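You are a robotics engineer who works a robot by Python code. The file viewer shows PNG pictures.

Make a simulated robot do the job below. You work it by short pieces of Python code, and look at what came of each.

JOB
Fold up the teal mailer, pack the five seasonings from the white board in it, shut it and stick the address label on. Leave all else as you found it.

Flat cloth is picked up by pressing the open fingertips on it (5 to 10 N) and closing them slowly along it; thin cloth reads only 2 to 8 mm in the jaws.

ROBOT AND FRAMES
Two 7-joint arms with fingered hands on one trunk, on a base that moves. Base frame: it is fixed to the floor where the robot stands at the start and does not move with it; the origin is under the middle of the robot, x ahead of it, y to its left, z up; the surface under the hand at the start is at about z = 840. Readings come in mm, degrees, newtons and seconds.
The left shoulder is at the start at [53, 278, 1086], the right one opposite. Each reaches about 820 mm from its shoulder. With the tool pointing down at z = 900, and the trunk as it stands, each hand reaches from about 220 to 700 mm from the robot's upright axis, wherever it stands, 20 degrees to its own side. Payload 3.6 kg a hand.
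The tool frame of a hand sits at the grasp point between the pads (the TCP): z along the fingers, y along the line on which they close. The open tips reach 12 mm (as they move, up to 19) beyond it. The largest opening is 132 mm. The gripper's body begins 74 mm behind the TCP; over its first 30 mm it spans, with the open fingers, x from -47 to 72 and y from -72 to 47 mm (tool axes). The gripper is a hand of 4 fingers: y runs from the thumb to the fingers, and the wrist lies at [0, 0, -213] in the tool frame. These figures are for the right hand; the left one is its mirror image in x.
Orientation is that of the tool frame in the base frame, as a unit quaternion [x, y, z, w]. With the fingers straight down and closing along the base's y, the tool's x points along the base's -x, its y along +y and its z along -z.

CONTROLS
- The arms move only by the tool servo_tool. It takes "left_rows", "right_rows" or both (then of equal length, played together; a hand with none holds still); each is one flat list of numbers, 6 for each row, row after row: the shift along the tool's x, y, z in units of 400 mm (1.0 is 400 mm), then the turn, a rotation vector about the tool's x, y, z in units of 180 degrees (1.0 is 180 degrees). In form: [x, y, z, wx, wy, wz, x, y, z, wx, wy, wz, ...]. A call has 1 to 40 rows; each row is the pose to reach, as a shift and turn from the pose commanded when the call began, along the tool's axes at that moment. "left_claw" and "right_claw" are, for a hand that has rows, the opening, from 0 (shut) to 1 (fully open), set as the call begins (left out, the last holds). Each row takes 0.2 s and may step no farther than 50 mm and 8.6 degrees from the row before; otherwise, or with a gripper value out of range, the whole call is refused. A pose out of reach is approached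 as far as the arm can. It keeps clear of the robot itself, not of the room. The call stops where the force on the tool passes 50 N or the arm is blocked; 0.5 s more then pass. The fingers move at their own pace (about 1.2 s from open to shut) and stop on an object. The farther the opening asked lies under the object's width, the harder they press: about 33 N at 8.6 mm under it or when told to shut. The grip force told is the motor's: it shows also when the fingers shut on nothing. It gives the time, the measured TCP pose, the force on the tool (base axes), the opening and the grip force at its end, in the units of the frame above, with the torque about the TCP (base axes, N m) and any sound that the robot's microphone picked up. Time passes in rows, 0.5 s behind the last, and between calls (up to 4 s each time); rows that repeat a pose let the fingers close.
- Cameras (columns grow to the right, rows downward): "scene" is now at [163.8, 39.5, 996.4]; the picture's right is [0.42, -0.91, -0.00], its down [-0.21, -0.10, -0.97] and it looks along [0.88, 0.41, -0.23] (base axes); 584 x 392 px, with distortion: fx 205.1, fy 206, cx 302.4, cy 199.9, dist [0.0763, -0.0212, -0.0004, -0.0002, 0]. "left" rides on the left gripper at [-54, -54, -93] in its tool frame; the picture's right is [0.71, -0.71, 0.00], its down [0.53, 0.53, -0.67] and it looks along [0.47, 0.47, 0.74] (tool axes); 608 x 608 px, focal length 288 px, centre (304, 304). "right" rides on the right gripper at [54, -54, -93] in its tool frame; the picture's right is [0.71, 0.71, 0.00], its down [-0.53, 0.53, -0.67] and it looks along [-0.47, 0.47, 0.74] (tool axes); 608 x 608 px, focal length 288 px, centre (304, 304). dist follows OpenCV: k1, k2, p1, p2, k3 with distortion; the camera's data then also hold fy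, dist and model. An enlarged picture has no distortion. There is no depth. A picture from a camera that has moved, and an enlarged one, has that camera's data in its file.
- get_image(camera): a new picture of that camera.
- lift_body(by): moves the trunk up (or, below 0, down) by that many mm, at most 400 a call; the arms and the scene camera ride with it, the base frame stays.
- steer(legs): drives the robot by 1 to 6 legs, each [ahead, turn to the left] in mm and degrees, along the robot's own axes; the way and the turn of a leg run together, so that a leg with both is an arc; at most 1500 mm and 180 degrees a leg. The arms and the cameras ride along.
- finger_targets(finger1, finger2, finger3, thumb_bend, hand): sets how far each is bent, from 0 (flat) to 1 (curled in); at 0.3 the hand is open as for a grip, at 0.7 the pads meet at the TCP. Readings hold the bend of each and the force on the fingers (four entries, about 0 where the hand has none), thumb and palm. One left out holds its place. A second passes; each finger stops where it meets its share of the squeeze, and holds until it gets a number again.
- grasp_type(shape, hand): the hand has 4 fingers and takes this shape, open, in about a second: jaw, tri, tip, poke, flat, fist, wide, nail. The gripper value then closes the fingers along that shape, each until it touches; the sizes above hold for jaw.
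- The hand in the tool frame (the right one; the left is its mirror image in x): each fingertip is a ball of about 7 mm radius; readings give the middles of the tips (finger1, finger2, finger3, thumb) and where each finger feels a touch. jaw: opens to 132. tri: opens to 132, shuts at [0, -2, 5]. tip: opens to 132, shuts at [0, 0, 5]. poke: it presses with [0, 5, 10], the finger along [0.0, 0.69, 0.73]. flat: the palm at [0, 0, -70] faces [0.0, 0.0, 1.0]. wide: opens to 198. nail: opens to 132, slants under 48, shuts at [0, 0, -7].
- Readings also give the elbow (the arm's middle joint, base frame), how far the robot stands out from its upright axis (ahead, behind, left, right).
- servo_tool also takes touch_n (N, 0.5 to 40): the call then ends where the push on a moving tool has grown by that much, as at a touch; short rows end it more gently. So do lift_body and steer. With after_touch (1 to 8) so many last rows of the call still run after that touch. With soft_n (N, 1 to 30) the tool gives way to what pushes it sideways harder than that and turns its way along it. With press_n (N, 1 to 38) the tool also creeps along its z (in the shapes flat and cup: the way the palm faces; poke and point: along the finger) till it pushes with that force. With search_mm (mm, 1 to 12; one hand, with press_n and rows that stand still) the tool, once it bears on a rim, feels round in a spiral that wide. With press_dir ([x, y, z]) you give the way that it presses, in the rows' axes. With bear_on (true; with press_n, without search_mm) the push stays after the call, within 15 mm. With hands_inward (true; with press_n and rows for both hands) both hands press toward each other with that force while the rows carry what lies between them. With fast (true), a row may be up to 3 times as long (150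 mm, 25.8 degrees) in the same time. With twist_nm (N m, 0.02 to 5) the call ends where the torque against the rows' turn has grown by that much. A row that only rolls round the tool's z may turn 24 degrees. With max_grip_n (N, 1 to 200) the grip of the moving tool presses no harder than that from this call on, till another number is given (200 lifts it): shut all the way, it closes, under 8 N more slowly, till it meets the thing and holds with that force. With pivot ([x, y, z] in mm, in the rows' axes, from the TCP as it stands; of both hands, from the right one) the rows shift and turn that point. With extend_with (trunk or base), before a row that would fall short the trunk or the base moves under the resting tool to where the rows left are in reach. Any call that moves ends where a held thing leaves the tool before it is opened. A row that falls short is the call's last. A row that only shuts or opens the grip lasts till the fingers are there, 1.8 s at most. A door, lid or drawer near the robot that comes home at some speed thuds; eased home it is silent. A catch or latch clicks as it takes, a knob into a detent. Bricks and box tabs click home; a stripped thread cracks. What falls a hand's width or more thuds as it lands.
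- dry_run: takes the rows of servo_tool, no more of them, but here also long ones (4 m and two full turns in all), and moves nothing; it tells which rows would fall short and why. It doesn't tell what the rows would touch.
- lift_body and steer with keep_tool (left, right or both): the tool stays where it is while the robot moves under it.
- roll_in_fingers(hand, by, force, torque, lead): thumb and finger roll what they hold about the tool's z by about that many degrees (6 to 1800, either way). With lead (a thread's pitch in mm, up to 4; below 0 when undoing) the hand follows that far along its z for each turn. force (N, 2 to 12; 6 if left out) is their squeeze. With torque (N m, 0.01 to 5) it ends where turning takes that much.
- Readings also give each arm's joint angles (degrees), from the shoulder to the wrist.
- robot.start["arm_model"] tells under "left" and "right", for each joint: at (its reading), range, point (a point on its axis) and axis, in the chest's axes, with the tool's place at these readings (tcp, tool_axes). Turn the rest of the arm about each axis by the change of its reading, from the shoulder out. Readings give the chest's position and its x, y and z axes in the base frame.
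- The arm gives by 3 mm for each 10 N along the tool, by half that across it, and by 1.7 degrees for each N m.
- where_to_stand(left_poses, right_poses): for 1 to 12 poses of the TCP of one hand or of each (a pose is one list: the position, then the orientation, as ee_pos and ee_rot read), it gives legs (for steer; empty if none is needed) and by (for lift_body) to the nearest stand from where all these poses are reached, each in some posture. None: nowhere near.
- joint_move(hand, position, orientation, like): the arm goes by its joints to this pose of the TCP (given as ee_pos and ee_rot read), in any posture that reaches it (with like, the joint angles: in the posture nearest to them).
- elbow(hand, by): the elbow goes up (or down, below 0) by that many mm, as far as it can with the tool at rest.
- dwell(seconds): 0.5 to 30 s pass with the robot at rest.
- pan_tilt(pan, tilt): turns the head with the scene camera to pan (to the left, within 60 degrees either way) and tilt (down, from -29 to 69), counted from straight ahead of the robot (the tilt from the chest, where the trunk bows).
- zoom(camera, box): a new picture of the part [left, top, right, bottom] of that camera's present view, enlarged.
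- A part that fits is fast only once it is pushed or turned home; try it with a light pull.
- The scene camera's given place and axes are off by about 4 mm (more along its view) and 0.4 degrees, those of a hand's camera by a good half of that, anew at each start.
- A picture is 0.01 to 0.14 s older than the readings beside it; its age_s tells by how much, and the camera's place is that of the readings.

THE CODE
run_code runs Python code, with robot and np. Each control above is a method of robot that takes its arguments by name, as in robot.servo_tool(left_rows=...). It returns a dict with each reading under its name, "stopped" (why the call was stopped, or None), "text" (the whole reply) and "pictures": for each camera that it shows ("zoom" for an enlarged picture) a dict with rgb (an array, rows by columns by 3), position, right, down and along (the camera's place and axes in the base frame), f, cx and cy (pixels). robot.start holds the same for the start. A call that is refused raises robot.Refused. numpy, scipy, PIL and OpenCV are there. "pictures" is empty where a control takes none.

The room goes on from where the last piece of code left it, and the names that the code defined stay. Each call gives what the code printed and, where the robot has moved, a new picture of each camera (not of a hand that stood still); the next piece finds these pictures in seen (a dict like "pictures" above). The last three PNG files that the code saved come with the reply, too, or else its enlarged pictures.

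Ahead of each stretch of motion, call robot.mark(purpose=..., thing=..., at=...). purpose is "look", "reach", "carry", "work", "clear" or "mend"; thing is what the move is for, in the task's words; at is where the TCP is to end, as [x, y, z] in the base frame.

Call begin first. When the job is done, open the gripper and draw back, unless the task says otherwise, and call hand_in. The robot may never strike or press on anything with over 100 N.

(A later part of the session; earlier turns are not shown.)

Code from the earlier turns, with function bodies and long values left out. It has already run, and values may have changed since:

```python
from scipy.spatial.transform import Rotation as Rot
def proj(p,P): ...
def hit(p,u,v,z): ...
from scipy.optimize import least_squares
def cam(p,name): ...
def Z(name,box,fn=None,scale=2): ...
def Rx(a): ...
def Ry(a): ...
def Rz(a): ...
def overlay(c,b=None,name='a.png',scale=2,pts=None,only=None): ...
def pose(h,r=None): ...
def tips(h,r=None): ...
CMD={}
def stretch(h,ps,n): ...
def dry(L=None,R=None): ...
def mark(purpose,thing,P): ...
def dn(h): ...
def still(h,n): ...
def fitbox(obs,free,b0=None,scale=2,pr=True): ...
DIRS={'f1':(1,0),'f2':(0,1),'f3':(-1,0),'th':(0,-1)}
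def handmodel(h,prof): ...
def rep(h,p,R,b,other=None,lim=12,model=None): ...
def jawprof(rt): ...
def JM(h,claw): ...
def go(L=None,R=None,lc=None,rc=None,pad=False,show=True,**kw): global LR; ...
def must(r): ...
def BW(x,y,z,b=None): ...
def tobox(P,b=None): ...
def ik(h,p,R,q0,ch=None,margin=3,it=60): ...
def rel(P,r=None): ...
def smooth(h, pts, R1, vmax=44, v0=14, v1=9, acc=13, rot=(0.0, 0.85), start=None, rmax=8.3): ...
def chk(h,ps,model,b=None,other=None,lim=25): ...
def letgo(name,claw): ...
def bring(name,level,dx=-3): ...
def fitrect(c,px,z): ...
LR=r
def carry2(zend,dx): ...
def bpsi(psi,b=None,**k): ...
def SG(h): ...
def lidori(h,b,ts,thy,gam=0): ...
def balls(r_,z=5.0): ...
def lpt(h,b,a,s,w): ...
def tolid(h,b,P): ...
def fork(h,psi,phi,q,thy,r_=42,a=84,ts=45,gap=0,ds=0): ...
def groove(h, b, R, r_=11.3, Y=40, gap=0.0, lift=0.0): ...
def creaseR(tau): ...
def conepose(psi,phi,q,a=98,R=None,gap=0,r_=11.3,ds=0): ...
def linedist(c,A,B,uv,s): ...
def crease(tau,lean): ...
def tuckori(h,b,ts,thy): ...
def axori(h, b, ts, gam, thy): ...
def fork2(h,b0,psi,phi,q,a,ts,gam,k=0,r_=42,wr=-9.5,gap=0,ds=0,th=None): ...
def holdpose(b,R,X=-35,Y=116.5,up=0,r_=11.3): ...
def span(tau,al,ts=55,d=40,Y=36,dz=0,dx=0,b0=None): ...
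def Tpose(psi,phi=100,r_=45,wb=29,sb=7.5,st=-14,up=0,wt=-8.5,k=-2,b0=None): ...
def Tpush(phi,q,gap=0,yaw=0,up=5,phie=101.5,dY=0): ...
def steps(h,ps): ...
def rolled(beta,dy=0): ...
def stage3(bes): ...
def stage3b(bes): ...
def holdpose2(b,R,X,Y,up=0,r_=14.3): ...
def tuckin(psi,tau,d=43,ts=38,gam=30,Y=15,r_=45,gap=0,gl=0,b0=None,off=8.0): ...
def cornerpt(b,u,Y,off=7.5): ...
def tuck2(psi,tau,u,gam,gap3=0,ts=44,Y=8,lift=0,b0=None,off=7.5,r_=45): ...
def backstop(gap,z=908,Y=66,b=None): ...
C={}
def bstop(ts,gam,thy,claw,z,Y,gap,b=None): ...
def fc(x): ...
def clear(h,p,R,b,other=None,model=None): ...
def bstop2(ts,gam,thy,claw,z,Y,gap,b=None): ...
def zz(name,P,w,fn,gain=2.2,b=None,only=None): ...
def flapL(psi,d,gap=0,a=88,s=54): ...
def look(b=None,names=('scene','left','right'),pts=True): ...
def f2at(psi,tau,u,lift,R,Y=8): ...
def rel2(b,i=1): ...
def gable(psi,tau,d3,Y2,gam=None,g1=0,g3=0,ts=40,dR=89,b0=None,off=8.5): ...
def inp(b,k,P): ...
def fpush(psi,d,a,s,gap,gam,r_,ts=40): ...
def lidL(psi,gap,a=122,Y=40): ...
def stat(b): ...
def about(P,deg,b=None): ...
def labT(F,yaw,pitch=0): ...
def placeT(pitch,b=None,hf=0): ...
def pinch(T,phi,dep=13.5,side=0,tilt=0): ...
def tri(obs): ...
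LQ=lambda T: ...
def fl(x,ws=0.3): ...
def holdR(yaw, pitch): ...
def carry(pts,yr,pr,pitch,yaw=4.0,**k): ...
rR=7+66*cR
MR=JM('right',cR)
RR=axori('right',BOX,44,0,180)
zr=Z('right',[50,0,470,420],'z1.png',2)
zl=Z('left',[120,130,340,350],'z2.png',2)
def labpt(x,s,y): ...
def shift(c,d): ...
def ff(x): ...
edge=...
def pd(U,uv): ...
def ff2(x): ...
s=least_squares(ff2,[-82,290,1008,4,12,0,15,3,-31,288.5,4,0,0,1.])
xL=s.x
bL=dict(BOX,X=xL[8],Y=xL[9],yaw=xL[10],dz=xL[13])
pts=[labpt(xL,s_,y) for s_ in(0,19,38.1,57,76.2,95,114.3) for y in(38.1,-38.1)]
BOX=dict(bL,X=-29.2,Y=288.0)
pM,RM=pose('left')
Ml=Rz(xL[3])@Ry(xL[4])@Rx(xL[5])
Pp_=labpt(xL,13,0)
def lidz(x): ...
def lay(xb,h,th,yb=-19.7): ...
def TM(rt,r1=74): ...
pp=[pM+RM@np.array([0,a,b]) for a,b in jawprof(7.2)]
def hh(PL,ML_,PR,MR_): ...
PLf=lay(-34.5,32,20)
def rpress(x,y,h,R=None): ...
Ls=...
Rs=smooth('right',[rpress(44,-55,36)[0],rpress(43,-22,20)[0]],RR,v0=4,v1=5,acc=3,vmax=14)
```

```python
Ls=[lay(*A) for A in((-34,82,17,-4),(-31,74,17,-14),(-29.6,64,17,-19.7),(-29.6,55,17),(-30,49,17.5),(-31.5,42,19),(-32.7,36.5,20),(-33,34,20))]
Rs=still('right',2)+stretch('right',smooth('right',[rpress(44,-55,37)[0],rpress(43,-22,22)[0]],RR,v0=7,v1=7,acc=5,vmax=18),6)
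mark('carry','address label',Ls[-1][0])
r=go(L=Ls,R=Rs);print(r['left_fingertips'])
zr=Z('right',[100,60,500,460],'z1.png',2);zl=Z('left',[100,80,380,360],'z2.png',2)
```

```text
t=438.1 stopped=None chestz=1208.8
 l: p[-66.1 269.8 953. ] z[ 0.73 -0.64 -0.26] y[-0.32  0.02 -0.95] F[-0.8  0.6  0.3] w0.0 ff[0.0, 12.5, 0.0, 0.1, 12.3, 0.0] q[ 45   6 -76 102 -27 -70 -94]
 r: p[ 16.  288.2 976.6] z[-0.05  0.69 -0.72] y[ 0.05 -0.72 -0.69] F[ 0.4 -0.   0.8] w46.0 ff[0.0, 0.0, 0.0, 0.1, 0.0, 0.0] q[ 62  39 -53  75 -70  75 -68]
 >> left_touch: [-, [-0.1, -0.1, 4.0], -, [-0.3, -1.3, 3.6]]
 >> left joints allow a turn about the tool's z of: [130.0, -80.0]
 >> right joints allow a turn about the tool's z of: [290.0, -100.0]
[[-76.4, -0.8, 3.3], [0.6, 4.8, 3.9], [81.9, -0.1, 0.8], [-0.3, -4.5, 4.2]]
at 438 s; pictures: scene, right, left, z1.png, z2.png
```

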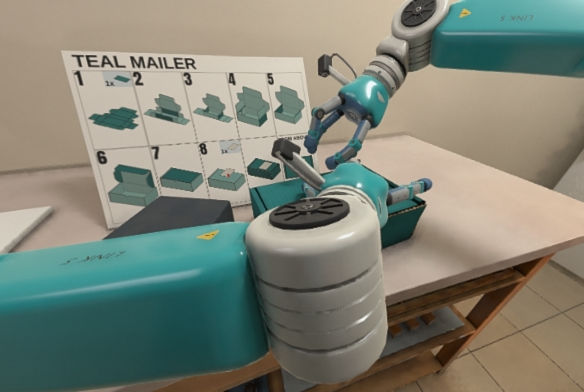

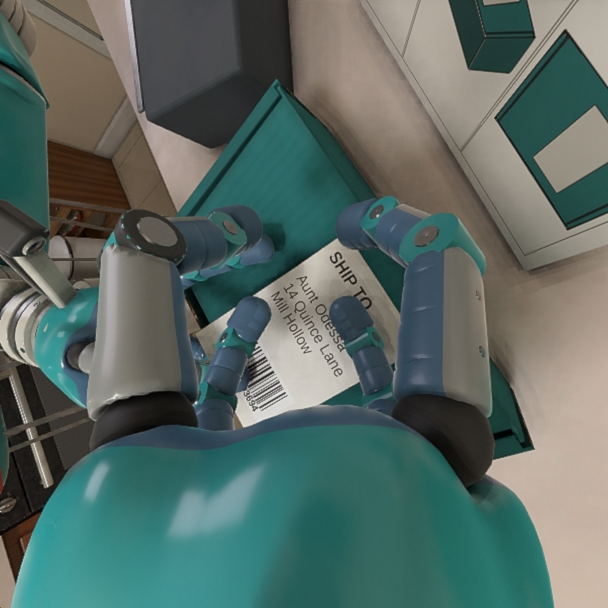

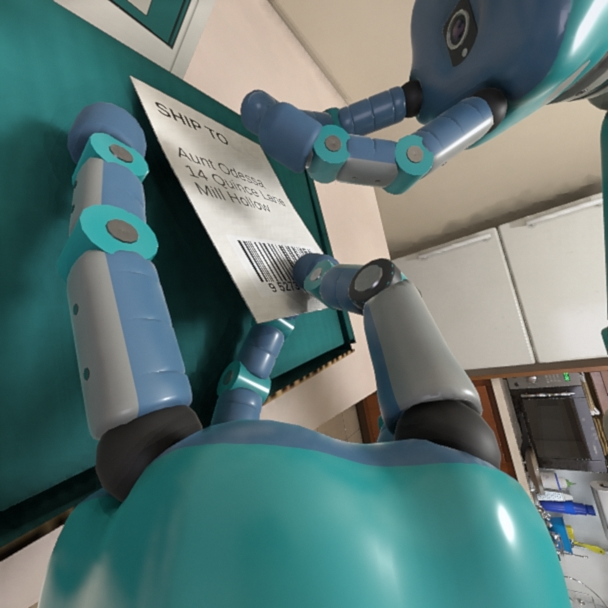

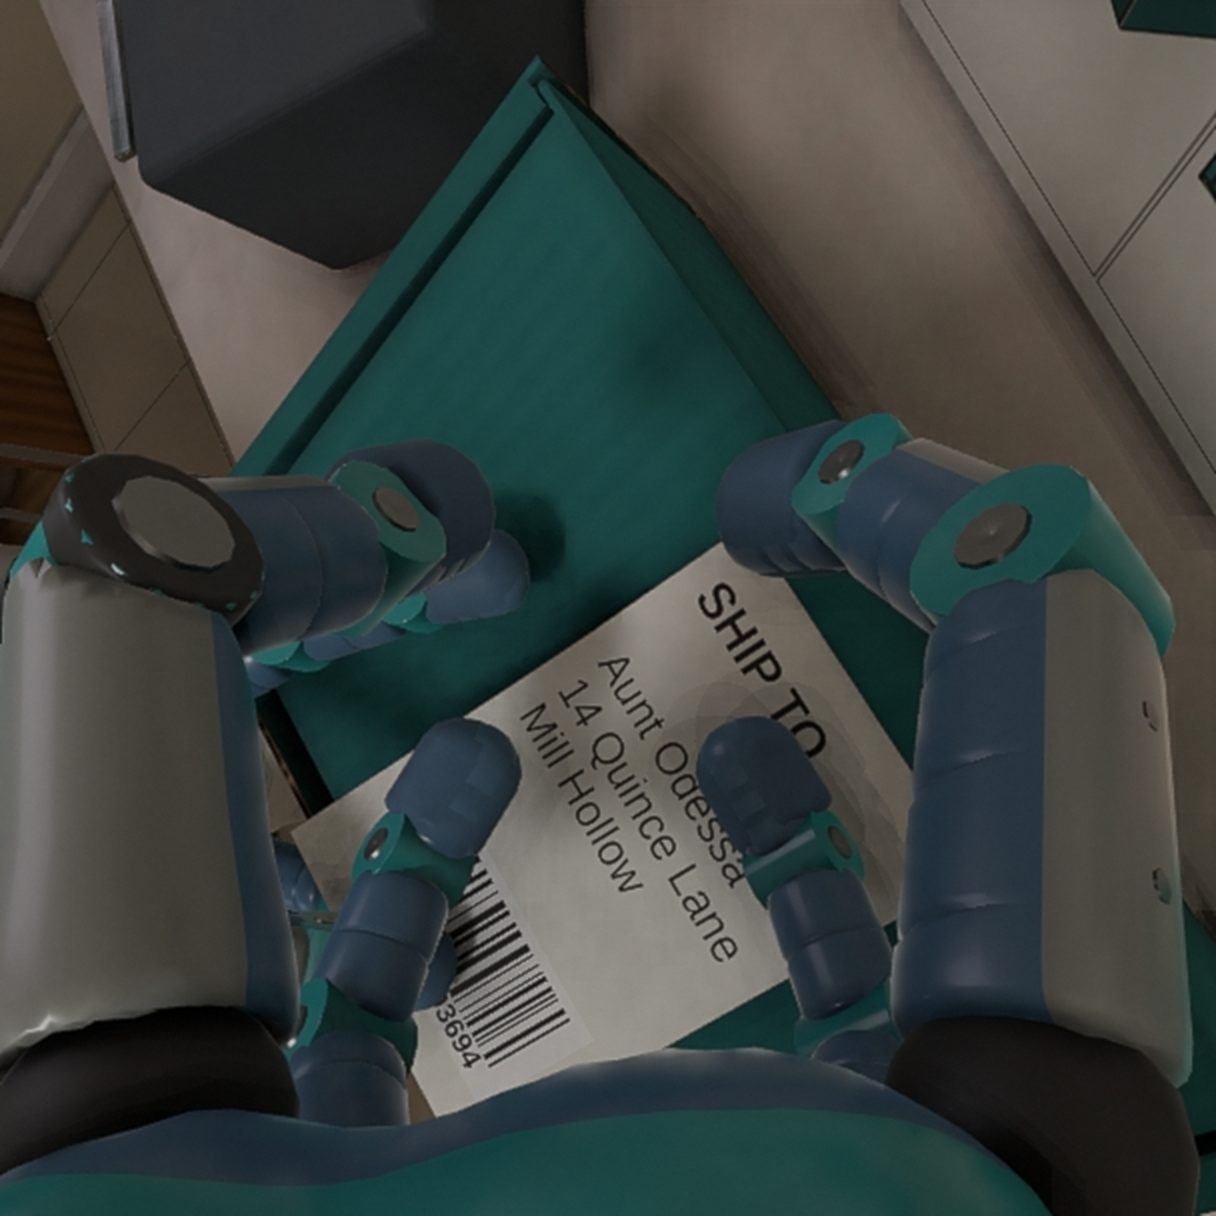

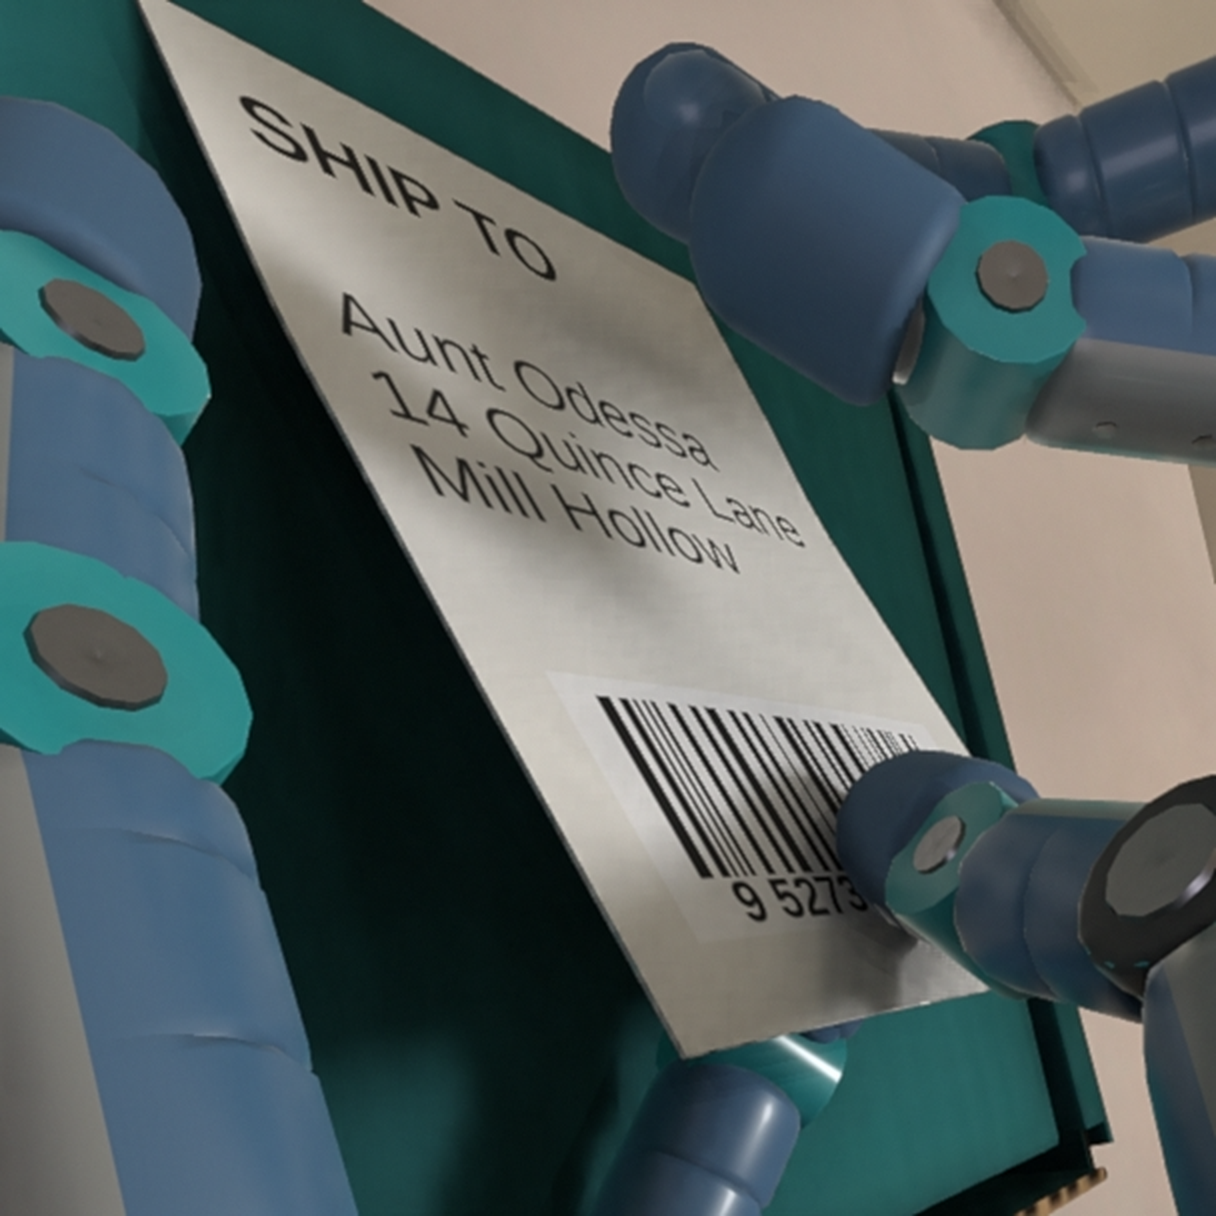

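```python
cl=cam(robot.get_image(camera='left')['pictures']['left'],'left')
def onlid(c,u,v):
    P=hit(c,u/2,v/2,919.5);P=hit(c,u/2,v/2,lidz(tobox(P)[0]));return tobox(P)[:2].round(1)
print('far corners',onlid(cl,262,155),onlid(zl,695,281))
print('lid back edge',onlid(zl,364,2),onlid(zl,610,151),'lid FR',onlid(zl,1058,1140),'lid right edge',onlid(zl,893,400))
zr2=shift(zr,xL[11:13]*420/400)
print('right cam: far edge',onlid(zr2,790,582),onlid(zr2,912,765),'lid BL',onlid(zr2,553,113),'lid back',onlid(zr2,780,420),'lid front',onlid(zr2,330,795),onlid(zr2,283,697))
```

```text
far corners [61.5 17.5] [ 62.6 -59.8]
lid back edge [75.9 -9.6] [ 76.2 -47.1] lid FR [ -74.2 -108.4] lid right edge [  59.9 -111.4]
right cam: far edge [61.7  3.6] [ 61.5 -35.7] lid BL [ 74.4 107.7] lid back [76.4 28.5] lid front [-70.4  32.3] [-68.7  62.1]
at 438 s; pictures: none, as the robot has not moved
```

```python
mark('work','address label',rpress(43,-21,0)[0])
must(go(R=[rpress(44,-21,h) for h in (15,8,3)],show=False))
r=go(R=still('right',4),press_n=5,press_dir=dn('right'),bear_on=True)
print(tobox(tips('right')[1]),tips('right')[1])
zl=Z('left',[80,50,390,360],'z2.png',2)
```

```text
t=440.1 stopped=None chestz=1208.9
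 l: p[-65.5 270.  952.5] z[ 0.73 -0.64 -0.26] y[-0.32  0.02 -0.95] F[ 1.2 -0.3 -0.4] w0.0 ff[0.1, 12.5, 0.0, 0.1, 12.0, 0.0] q[ 45   6 -76 102 -27 -70 -94]
 r: p[ 14.7 288.1 949.8] z[-0.05  0.69 -0.72] y[ 0.05 -0.72 -0.69] F[-1.2 -0.5  3.6] w45.8 ff[0.0, 3.8, 0.0, 0.0, 0.0, 0.0] q[ 60  38 -54  74 -72  74 -71]
 >> left_mean force: [0.72, 0.0, -0.33]
 >> left_touch: [-, [0.0, 0.8, 4.4], -, [-0.1, -1.3, 3.7]]
 >> right_mean force: [-0.19, -0.4, 1.84]
 >> right_still pressing with: 5
 >> right_touch: [-, [-0.6, 46.1, -3.2], -, -]
 >> right joints allow a turn about the tool's z of: [300.0, -100.0]
[ 44.31261509 -19.93644122  83.21915653] [ 16.39199426 271.19406044 925.76160159]
at 440 s; pictures: scene, right, z2.png
```

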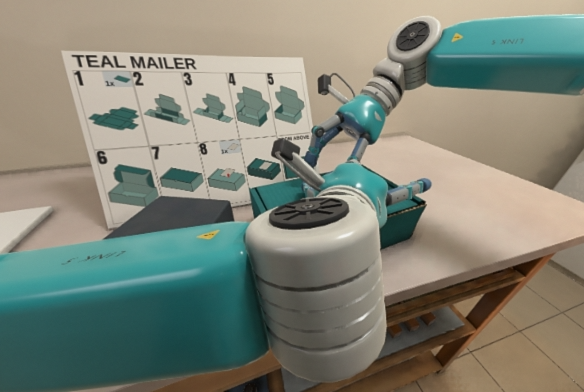

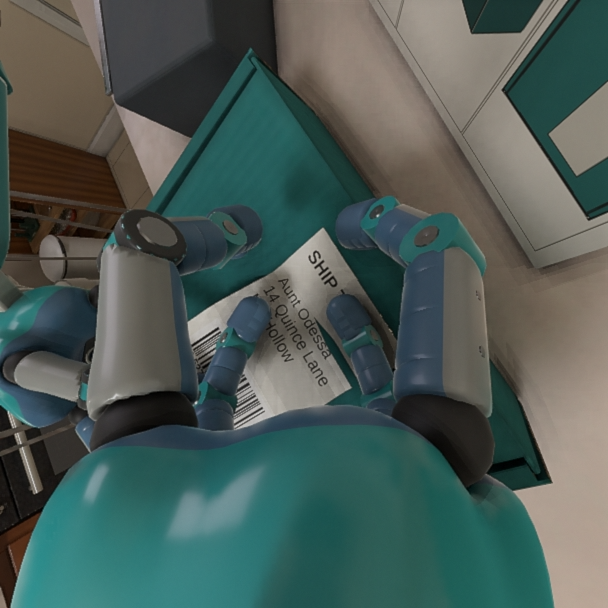

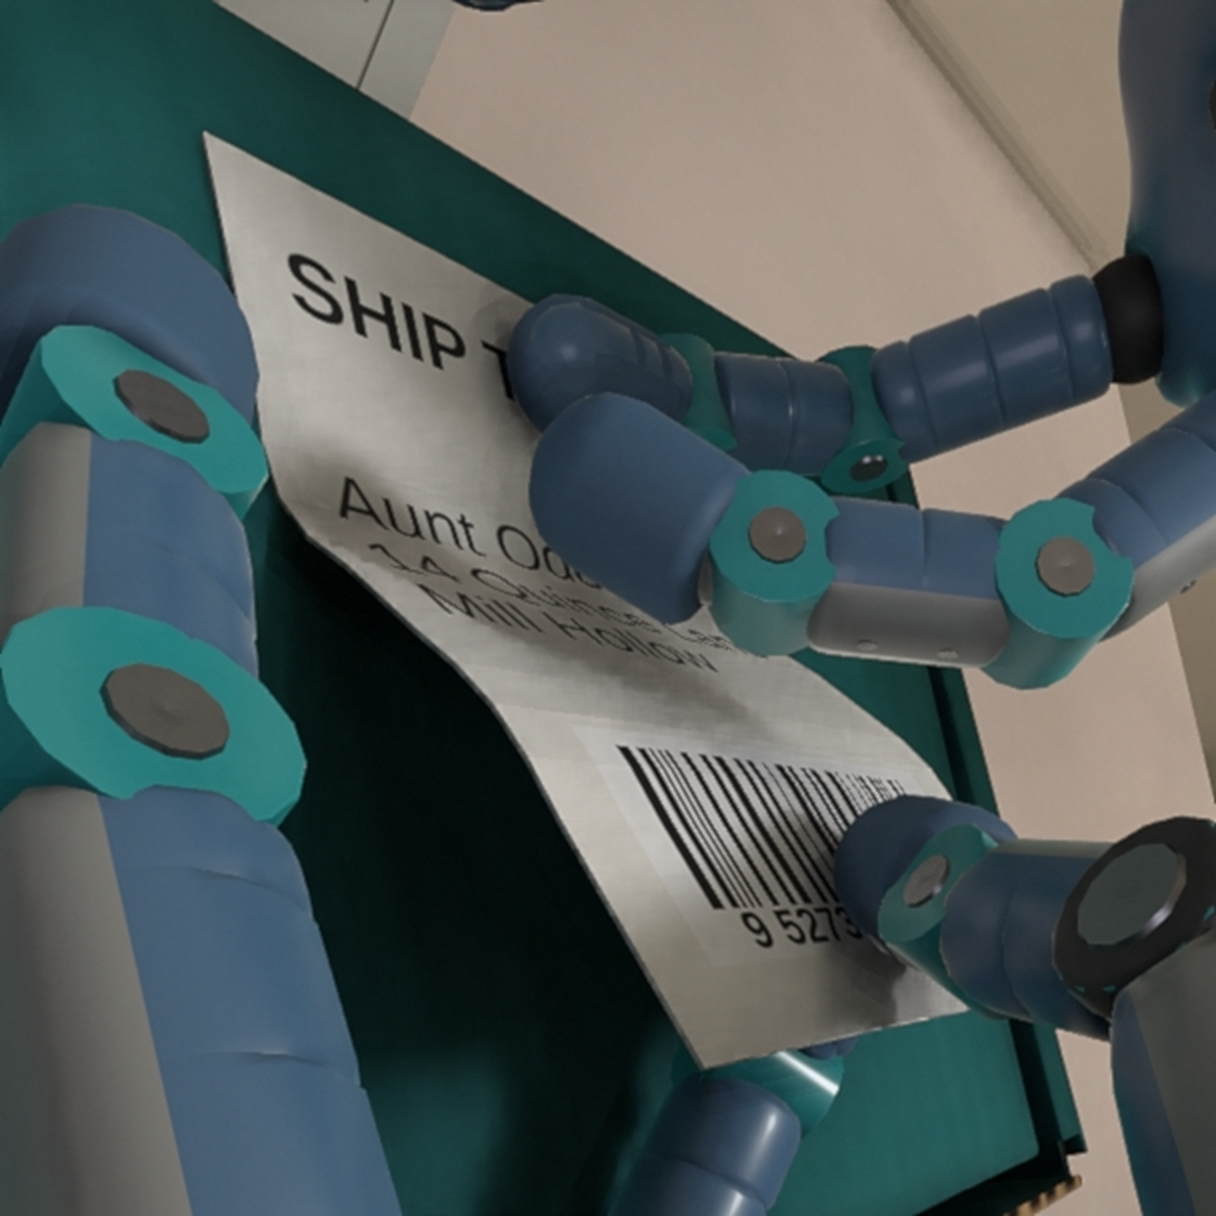

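```python
print('far corner',onlid(zl,203,131))
p0,R0=CMD['left'];ax=R0[:,2]
L1=[(p0,R0),(p0-ax*6+[0,0,0.5],R0),(p0-ax*18+[0,0,1],R0)]
Re=holdR(-26,22)
L2=smooth('left',[p0-ax*38+[0,0,3],(-98,370,1000),(-100,460,1040),(-105,540,1055)],Re,start=L1[-1],v0=16,v1=10,acc=9,vmax=40,rot=(0.08,0.85))
Ls=L1+L2;print(steps('left',Ls));chk('left',Ls,TM(11,90));print(min(hh(P,TM(14,90),CMD['right'],MR)[0] for P in Ls))
_=dry(L=Ls)
```

```text
far corner [59.  18.2]
[(0, 0.0), (6, 0.0), (12, 0.0), (16, 0.0), (24, 2.5), (34, 4.7), (39, 5.5), (39, 5.5), (39, 5.5), (36, 5.1), (28, 1.9), (19, 0.0), (10, 0.0)]
13 rows [('lid', (3.2, 'f2p', 0)), ('F', (4.3, 'f2p', 0)), ('tuck', (4.8, 'f2p', 0))]
8.6
left hand would fall short: row 9, 10, 11, 12, 13 (row 9: joint 4 at its end (1 is at the shoulder); short by 16.0 mm and 2.0 degrees; the last pose is in reach with the trunk moved by 50.0 mm; with extend_with the robot looks for a place from which the rows are in reach)
left fingertips at the last pose, as now bent (base frame): [[335.0, 479.0, 1034.0], [280.0, 428.0, 1050.0], [222.0, 374.0, 1075.0], [284.0, 427.0, 1057.0]]
at 440 s; pictures: scene
```

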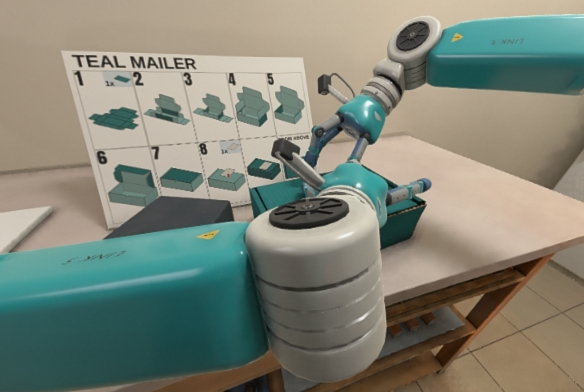

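```python
Re=holdR(-18,8)
L2=smooth('left',[p0-ax*38+[0,0,3],(-92,365,990),(-76,440,1003),(-62,505,1005)],Re,start=L1[-1],v0=16,v1=10,acc=9,vmax=40,rot=(0.08,0.85))
Ls=L1+L2;chk('left',L2,TM(11,90));chk('left',L2[-1:],TM(55,94))
d=dry(L=Ls);assert 'every row' in d['text']
mark('clear','address label',Ls[-1][0])
r=go(L=Ls,lc=0.09)
z1=Z('scene',[240,130,440,264],'z1.png',2);zr=Z('right',[100,60,500,460],'z2.png',2)
```

```text
9 rows [('F', (13.0, 'f2p', 0)), ('lid', (18.9, 'f1d', 0)), ('tuck', (21.7, 'f2p', 0))]
1 rows []
every row is in reach
left fingertips at the last pose, as now bent (base frame): [[384.0, 470.0, 997.0], [335.0, 410.0, 1000.0], [280.0, 349.0, 1012.0], [336.0, 410.0, 1008.0]]
t=444.5 stopped=None chestz=1208.6
 l: p[ -61.2  504.2 1006.8] z[ 0.47 -0.87 -0.18] y[-0.17  0.11 -0.98] F[-0.3  0.   0.6] w12.3 ff[0.0, 1.0, 0.0, 0.0, 0.1, 0.0] q[ 36  65 -72 139 -32 -33 -86]
 r: p[ 16.5 289.7 950.9] z[-0.05  0.69 -0.72] y[ 0.05 -0.72 -0.69] F[-0.2  0.1  5.1] w46.2 ff[0.0, 4.5, 0.0, 0.0, 0.1, 0.1] q[ 60  38 -54  74 -71  74 -71]
 >> left_touch: [-, [1.4, 6.6, 5.7], -, -]
 >> right_still pressing with: 5
 >> right_touch: [-, [2.8, 35.6, 9.9], -, -]
 >> left joints allow a turn about the tool's z of: [140.0, -340.0]
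at 445 s; pictures: scene, left, z1.png, z2.png
```

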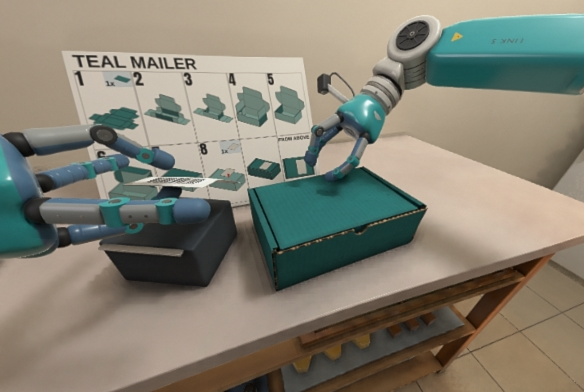

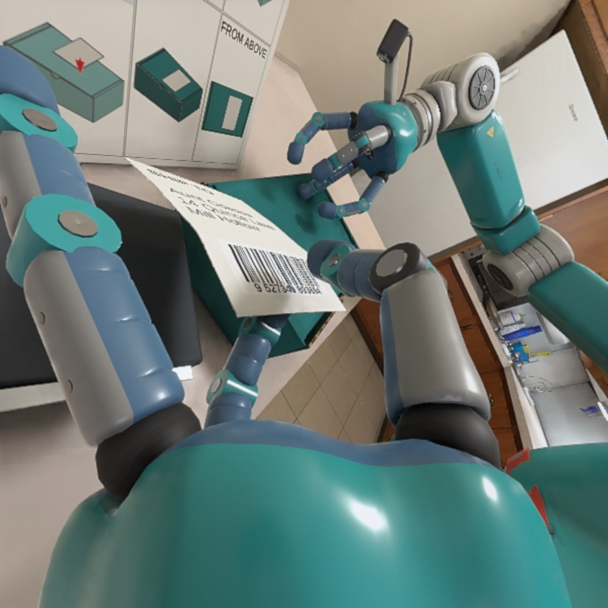

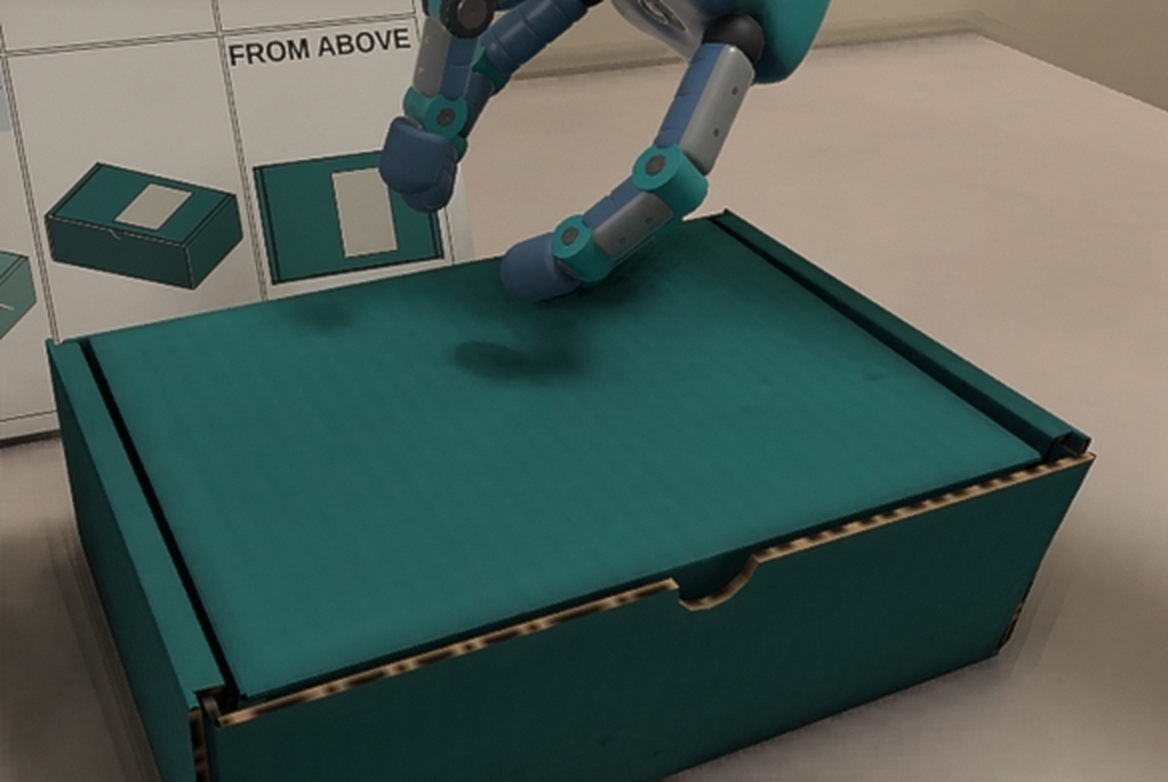

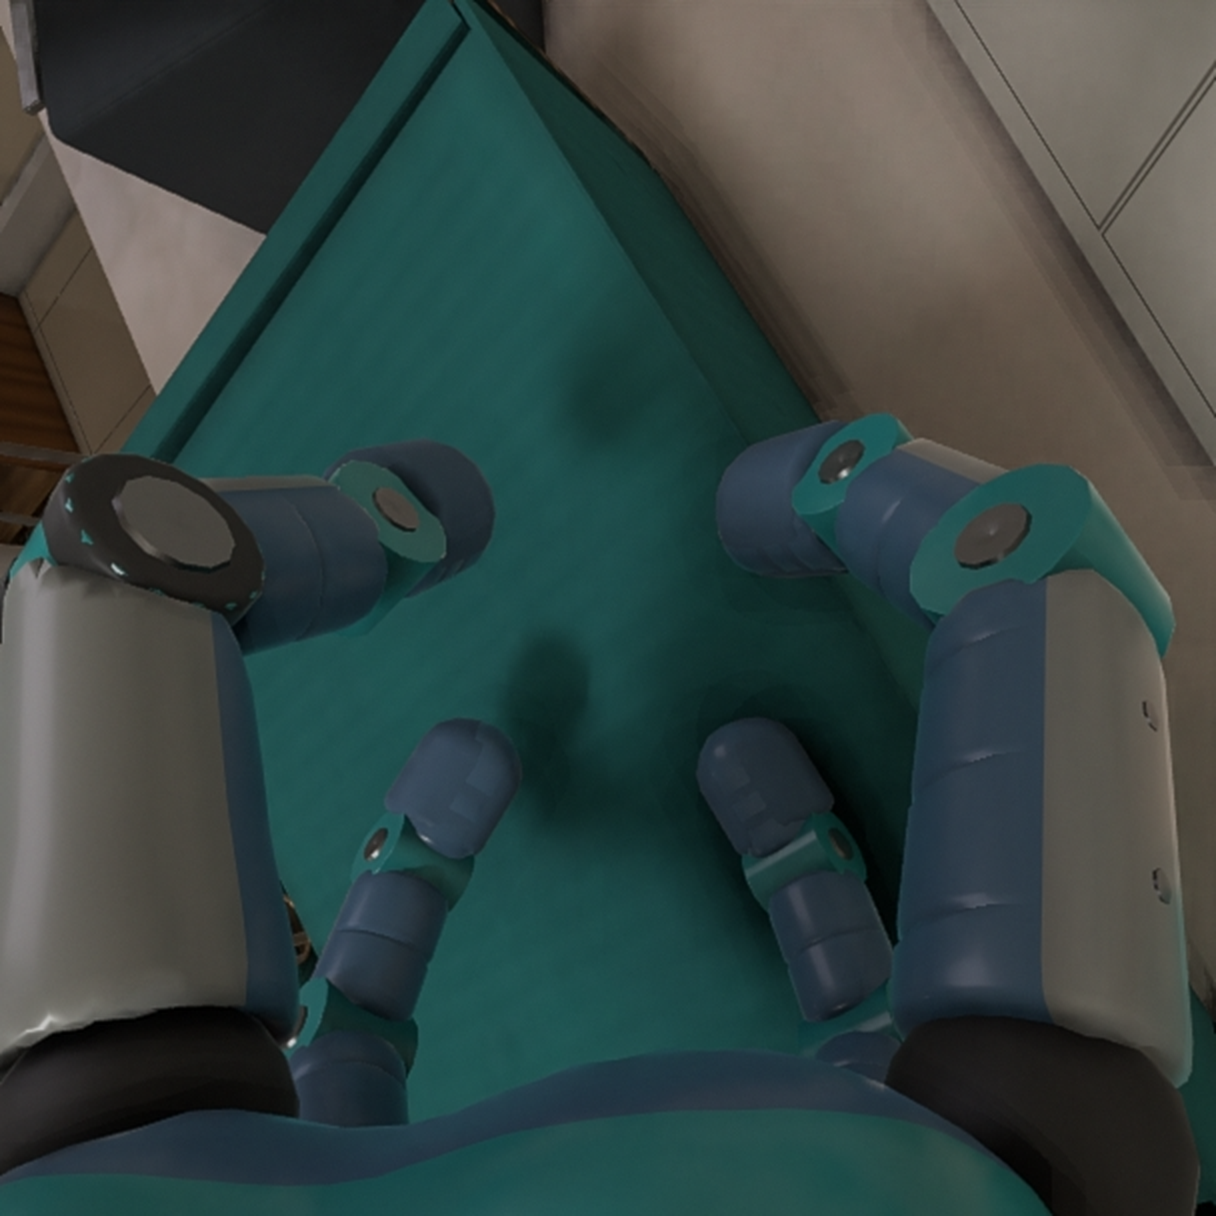

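```python
print(LR['left_fingertips'],LR['left_bend'],LR['left_gripper_force'])
zs_=Z('scene',[105,140,235,227],'z1.png',2);zl=Z('left',[110,130,370,390],'z2.png',2);zl2=Z('left',[250,250,350,350],'z3.png',2)
```

```text
[[-96.6, -0.1, -9.3], [-0.4, 12.4, 4.8], [95.7, 0.4, -11.0], [0.1, -13.1, 4.7]] [0.06, 0.66, 0.06, 0.66] 0.1
at 445 s; pictures: z1.png, z2.png, z3.png
```

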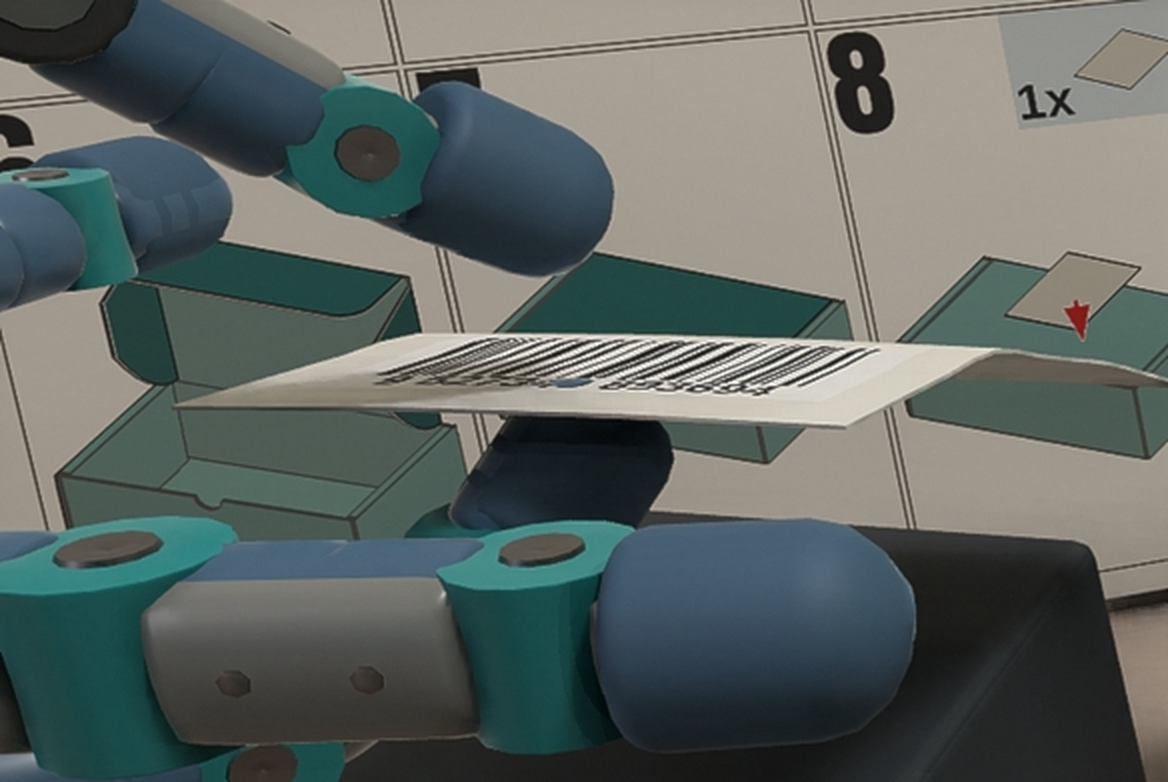

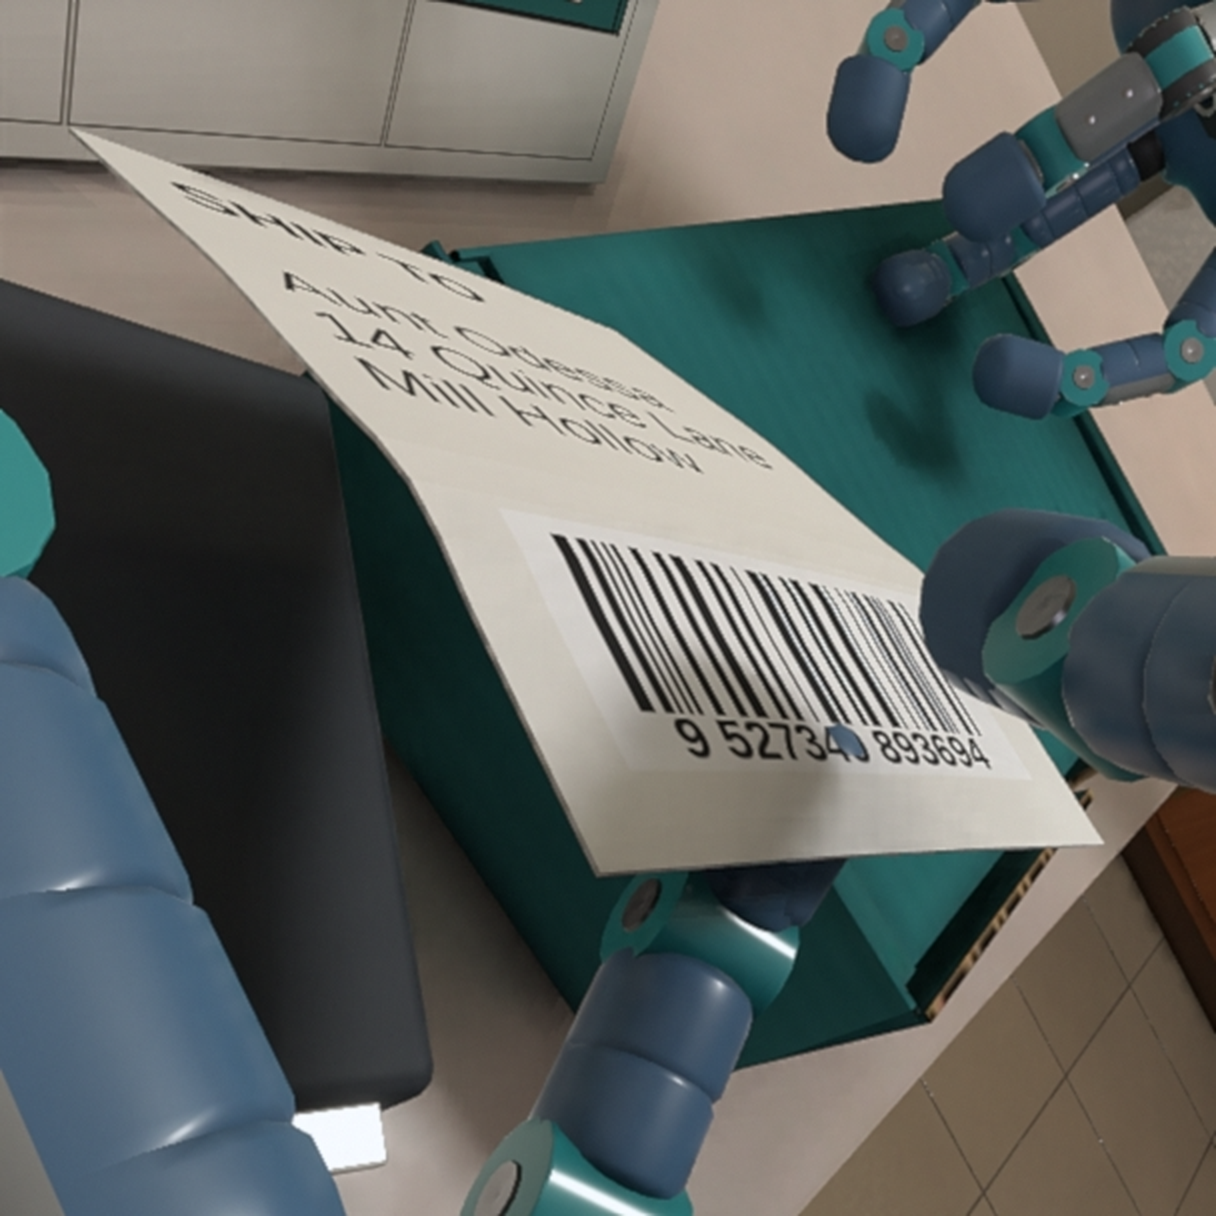

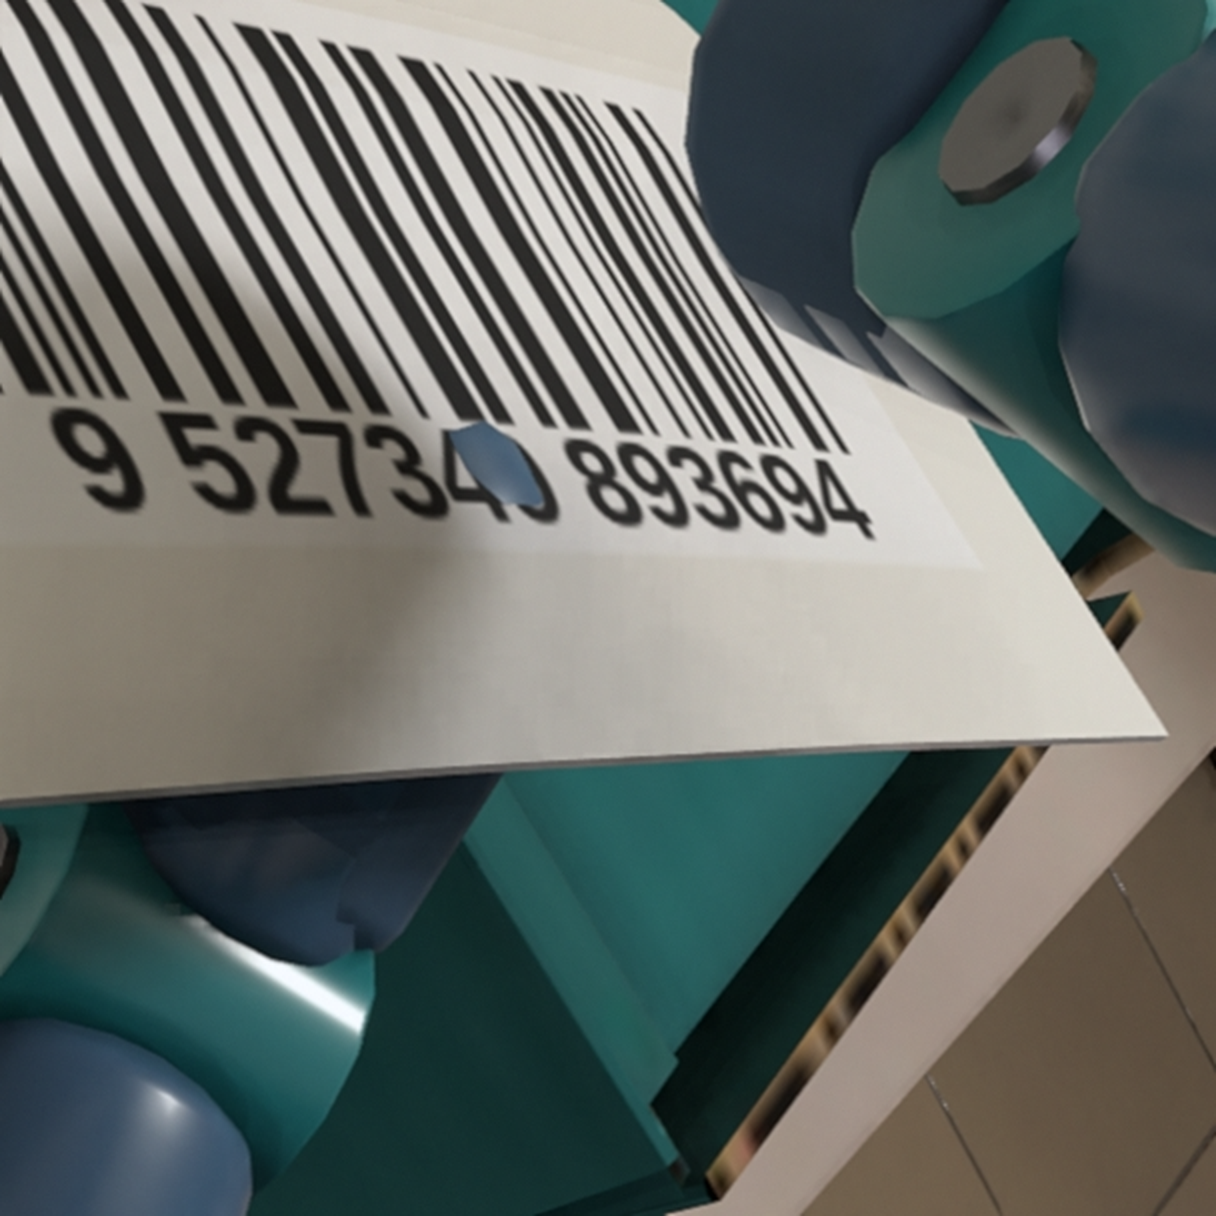

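```python
lobs=[(zl,(598,875),0,38.1),(zl,(1102,843),0,-38.1),(zl,(70,127),114.3,38.1),(zl,(612,328),114.3,-38.1),(zs_,(176,406),0,38.1),(zs_,(846,427),0,-38.1)]
edge=[(zl,(442,550),38.1),(zl,(520,715),38.1),(zl,(375,438),38.1),(zl,(300,360),38.1),(zl,(150,205),38.1),(zl,(780,450),-38.1),(zl,(900,555),-38.1),(zs_,(900,397),-38.1),(zs_,(1100,372),-38.1)]
def ff3(x):
    w=lambda c:1 if c is zl else 0.25
    sh=lambda c:c if c is zl else shift(c,x[8:10])
    o=[(proj(sh(c),labpt(x,s,y))*2-uv)*w(c) for c,uv,s,y in lobs]
    return np.r_[np.concatenate(o),[w(c)*pd(proj(sh(c),np.array([labpt(x,s,y) for s in(0,38.1,76.2,114.3)]))*2,np.array(uv,float)) for c,uv,y in edge],x[8:10]*0.1]
s=least_squares(ff3,[-72,505,1000,-10,10,0,20,0,0,0]);x2=s.x;print(x2.round(1),s.fun.round(0))
pN,RN=pose('left');M2=Rz(x2[3])@Ry(x2[4])@Rx(x2[5])
A_=RM.T@Ml;B2=RN.T@M2;print('before',A_.round(2),(RM.T@(labpt(xL,13,0)-pM)).round(1));print('now',B2.round(2),(RN.T@(labpt(x2,13,0)-pN)).round(1));print('rot in tool',np.degrees(Rot.from_matrix(B2@A_.T).as_rotvec()).round(1))
obs=[(z1,(48,340),('sL',76.5,197,-1.5)),(z1,(727,210),('sR',76.5,-197,-1.5)),(z1,(1090,438),('sR',-76.5,-197,-1.5)),(z1,(190,708),('sL',-76.5,197,-1.5)),(z1,(1000,650),('F',-76,-116.5,-1.5)),(z1,(243,697),('lid',300.7,109,-1.5)),(z1,(1042,461),('lid',300.7,-109,-1.5))]
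b2=fitbox(obs,['X','Y','yaw','lid']);print(BOX['X'],BOX['Y'],BOX['yaw'],BOX['lid'])
```

```text
[-71.1 502.6 998.5 -23.4  14.8  -0.4  16.    3.2   6.8   3.8] [-1. -0. -0. -0. -2.  1.  2. -0. -1.  2.  0.  0. -1. -1.  2. -1. -1.  1. -0. -1.  2.  1.  0.]
before [[-0.68 -0.73 -0.05]
 [ 0.03  0.04 -1.  ]
 [ 0.73 -0.68 -0.01]] [ 0.3 -0.3  4.9]
now [[-0.61 -0.79 -0.06]
 [ 0.06  0.04 -1.  ]
 [ 0.79 -0.61  0.02]] [ 0.6 10.4  8.5]
rot in tool [-1.3  5.4 -0.9]
{'X': -37.5, 'Y': 293.3, 'yaw': 2.3, 'lid': 91.6} res [ 1.  1.  3.  0.  0. -1.  2. -1. -5.  9.  2.  1. -4. -3.]
-29.2 288.0 3.9884961728181114 90.5
at 445 s; pictures: none, as the robot has not moved
```

```python
BOX=dict(BOX,X=-35.5,Y=292.6,yaw=2.4,lid=91.2)
def lidz(x): return 918.0+0.028*x
def TM2(r2,rth,r1=96):
    side=lambda r:[(36,-82),(68,-43),(86,-22),(r,-9)]
    return handmodel('left',{'f1':side(r1),'f3':side(r1),'f2':jawprof(r2),'th':jawprof(rth)})
Mt=B2.copy();Ct=np.array([0.6,6.0,5.5])     # label axes and glue point (11 mm from its edge) in the tool frame, finger at 12.4
def grip(r2,k=0.55):
    Q=Rx(-k*(r2-12.4));return Q@Mt,np.array([0,r2,4.8])+Q@(Ct-[0,12.4,4.8])
def lay2(g,xb,h,th,yb=-19.7,dyaw=0):
    M=Rz(BOX['yaw']+dyaw)@Ry(th);P=BW(xb,yb,0);P[2]=lidz(xb)+h;R=M@g[0].T;return (P-R@g[1],R)
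def rp2(x,y,h,ts,claw,thy,gam=0):
    R=axori('right',BOX,ts,gam,thy);B=balls(7+66*claw)@R.T;lo=B[B[:,2]<B[:,2].min()+5];f=lo[np.argmin(lo[:,0])];P=BW(x,y,0);P[2]=lidz(x)+7.5+h;return (P-f,R)
for r2 in (33,45,57):
  for th in (40,50):
    g=grip(r2);P=lay2(g,-18-27*np.cos(np.radians(th)),27*np.sin(np.radians(th))+1,th)
    print(r2,th,P[0].round(0),P[1][:,2].round(2),'wrist',rel(P[0]-213*P[1][:,2]).round(0),rep('left',*P,BOX,model=TM2(r2,r2),lim=14),ik('left',*P,[45,6,-76,102,-27,-70,-94])[0].round(0))
    print('     ',[(ts,c,thy,hh(P,TM2(r2,r2),rp2(2,-22,0,ts,c,thy),JM('right',c))) for ts,c,thy in((40,0.3,135),(40,0.3,225),(48,0.2,225),(40,0.1,180))])
```

```text
33 40 [-66. 278. 961.] [ 0.75 -0.58 -0.33] wrist [ 239.  -33. 1030.] F/f2p:1.3 F/f2m:2.0 lid/f2p:3.5 lid/f2m:4.2 tuck/f2p:4.4 lid/f1d:4.9 tuck/f2m:5.1 [ 41.   4. -71. 104. -24. -76. -91.]
      [(40, 0.3, 135, (-12.0, 'thd', 'thp')), (40, 0.3, 225, (-12.0, 'thd', 'f3p')), (48, 0.2, 225, (-7.5, 'thd', 'f3p')), (40, 0.1, 180, (-2.3, 'thd', 'thp'))]
33 50 [-58. 279. 963.] [ 0.68 -0.58 -0.45] wrist [ 260.  -27. 1058.] lid/f1d:-0.4 lid/f1m:9.2 F/f2p:10.4 lid/f2d:10.5 F/f2m:11.1 lid/f2p:12.7 lid/f2m:13.4 [ 42.   4. -66. 105. -13. -76. -92.]
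      [(40, 0.3, 135, (-10.6, 'thd', 'thp')), (40, 0.3, 225, (-10.6, 'thd', 'f3p')), (48, 0.2, 225, (-0.9, 'thd', 'f3p')), (40, 0.1, 180, (-12.4, 'thd', 'thp'))]
45 40 [-64. 283. 972.] [ 0.8  -0.56 -0.22] wrist [ 230.  -34. 1020.] F/f2p:0.6 F/f2m:1.3 lid/f2p:4.2 lid/f2m:4.4 tuck/f2p:4.9 tuck/f2m:5.6 lid/f2d:6.5 [ 40.   4. -73. 103. -33. -76. -88.]
      [(40, 0.3, 135, (2.7, 'thd', 'thp')), (40, 0.3, 225, (2.7, 'thd', 'f3p')), (48, 0.2, 225, (16.6, 'thd', 'f3p')), (40, 0.1, 180, (5.7, 'thd', 'thp'))]
45 50 [-55. 283. 974.] [ 0.75 -0.56 -0.35] wrist [ 250.  -29. 1049.] lid/f1d:9.7 F/f2p:10.1 lid/f2d:10.5 F/f2m:10.8 lid/f2p:13.2 lid/f2m:13.9 [ 41.   4. -68. 105. -21. -77. -89.]
      [(40, 0.3, 135, (8.4, 'thd', 'thp')), (40, 0.3, 225, (8.4, 'thd', 'f3p')), (48, 0.2, 225, (20.4, 'thd', 'f3p')), (40, 0.1, 180, (2.3, 'thd', 'thp'))]
57 40 [-65. 288. 984.] [ 0.83 -0.54 -0.12] wrist [ 221.  -36. 1009.] F/f2p:1.2 F/f2m:1.9 lid/f2m:5.8 lid/f2p:6.4 lid/f2d:6.5 tuck/f2p:7.1 tuck/f2m:7.2 [ 39.   4. -75. 103. -42. -76. -85.]
      [(40, 0.3, 135, (25.3, 'thd', 'cam')), (40, 0.3, 225, (28.4, 'thd', 'f3p')), (48, 0.2, 225, (30.3, 'f2d', 'f2d')), (40, 0.1, 180, (17.3, 'f2d', 'f3d'))]
57 50 [-54. 288. 985.] [ 0.8  -0.54 -0.25] wrist [ 239.  -31. 1039.] lid/f2d:10.6 F/f2p:11.5 F/f2m:12.2 [ 40.   4. -69. 105. -30. -77. -87.]
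      [(40, 0.3, 135, (19.3, 'thd', 'cam')), (40, 0.3, 225, (27.0, 'thd', 'palm')), (48, 0.2, 225, (28.4, 'f2d', 'f2d')), (40, 0.1, 180, (13.2, 'f2d', 'f3m'))]
at 445 s; pictures: none, as the robot has not moved
```

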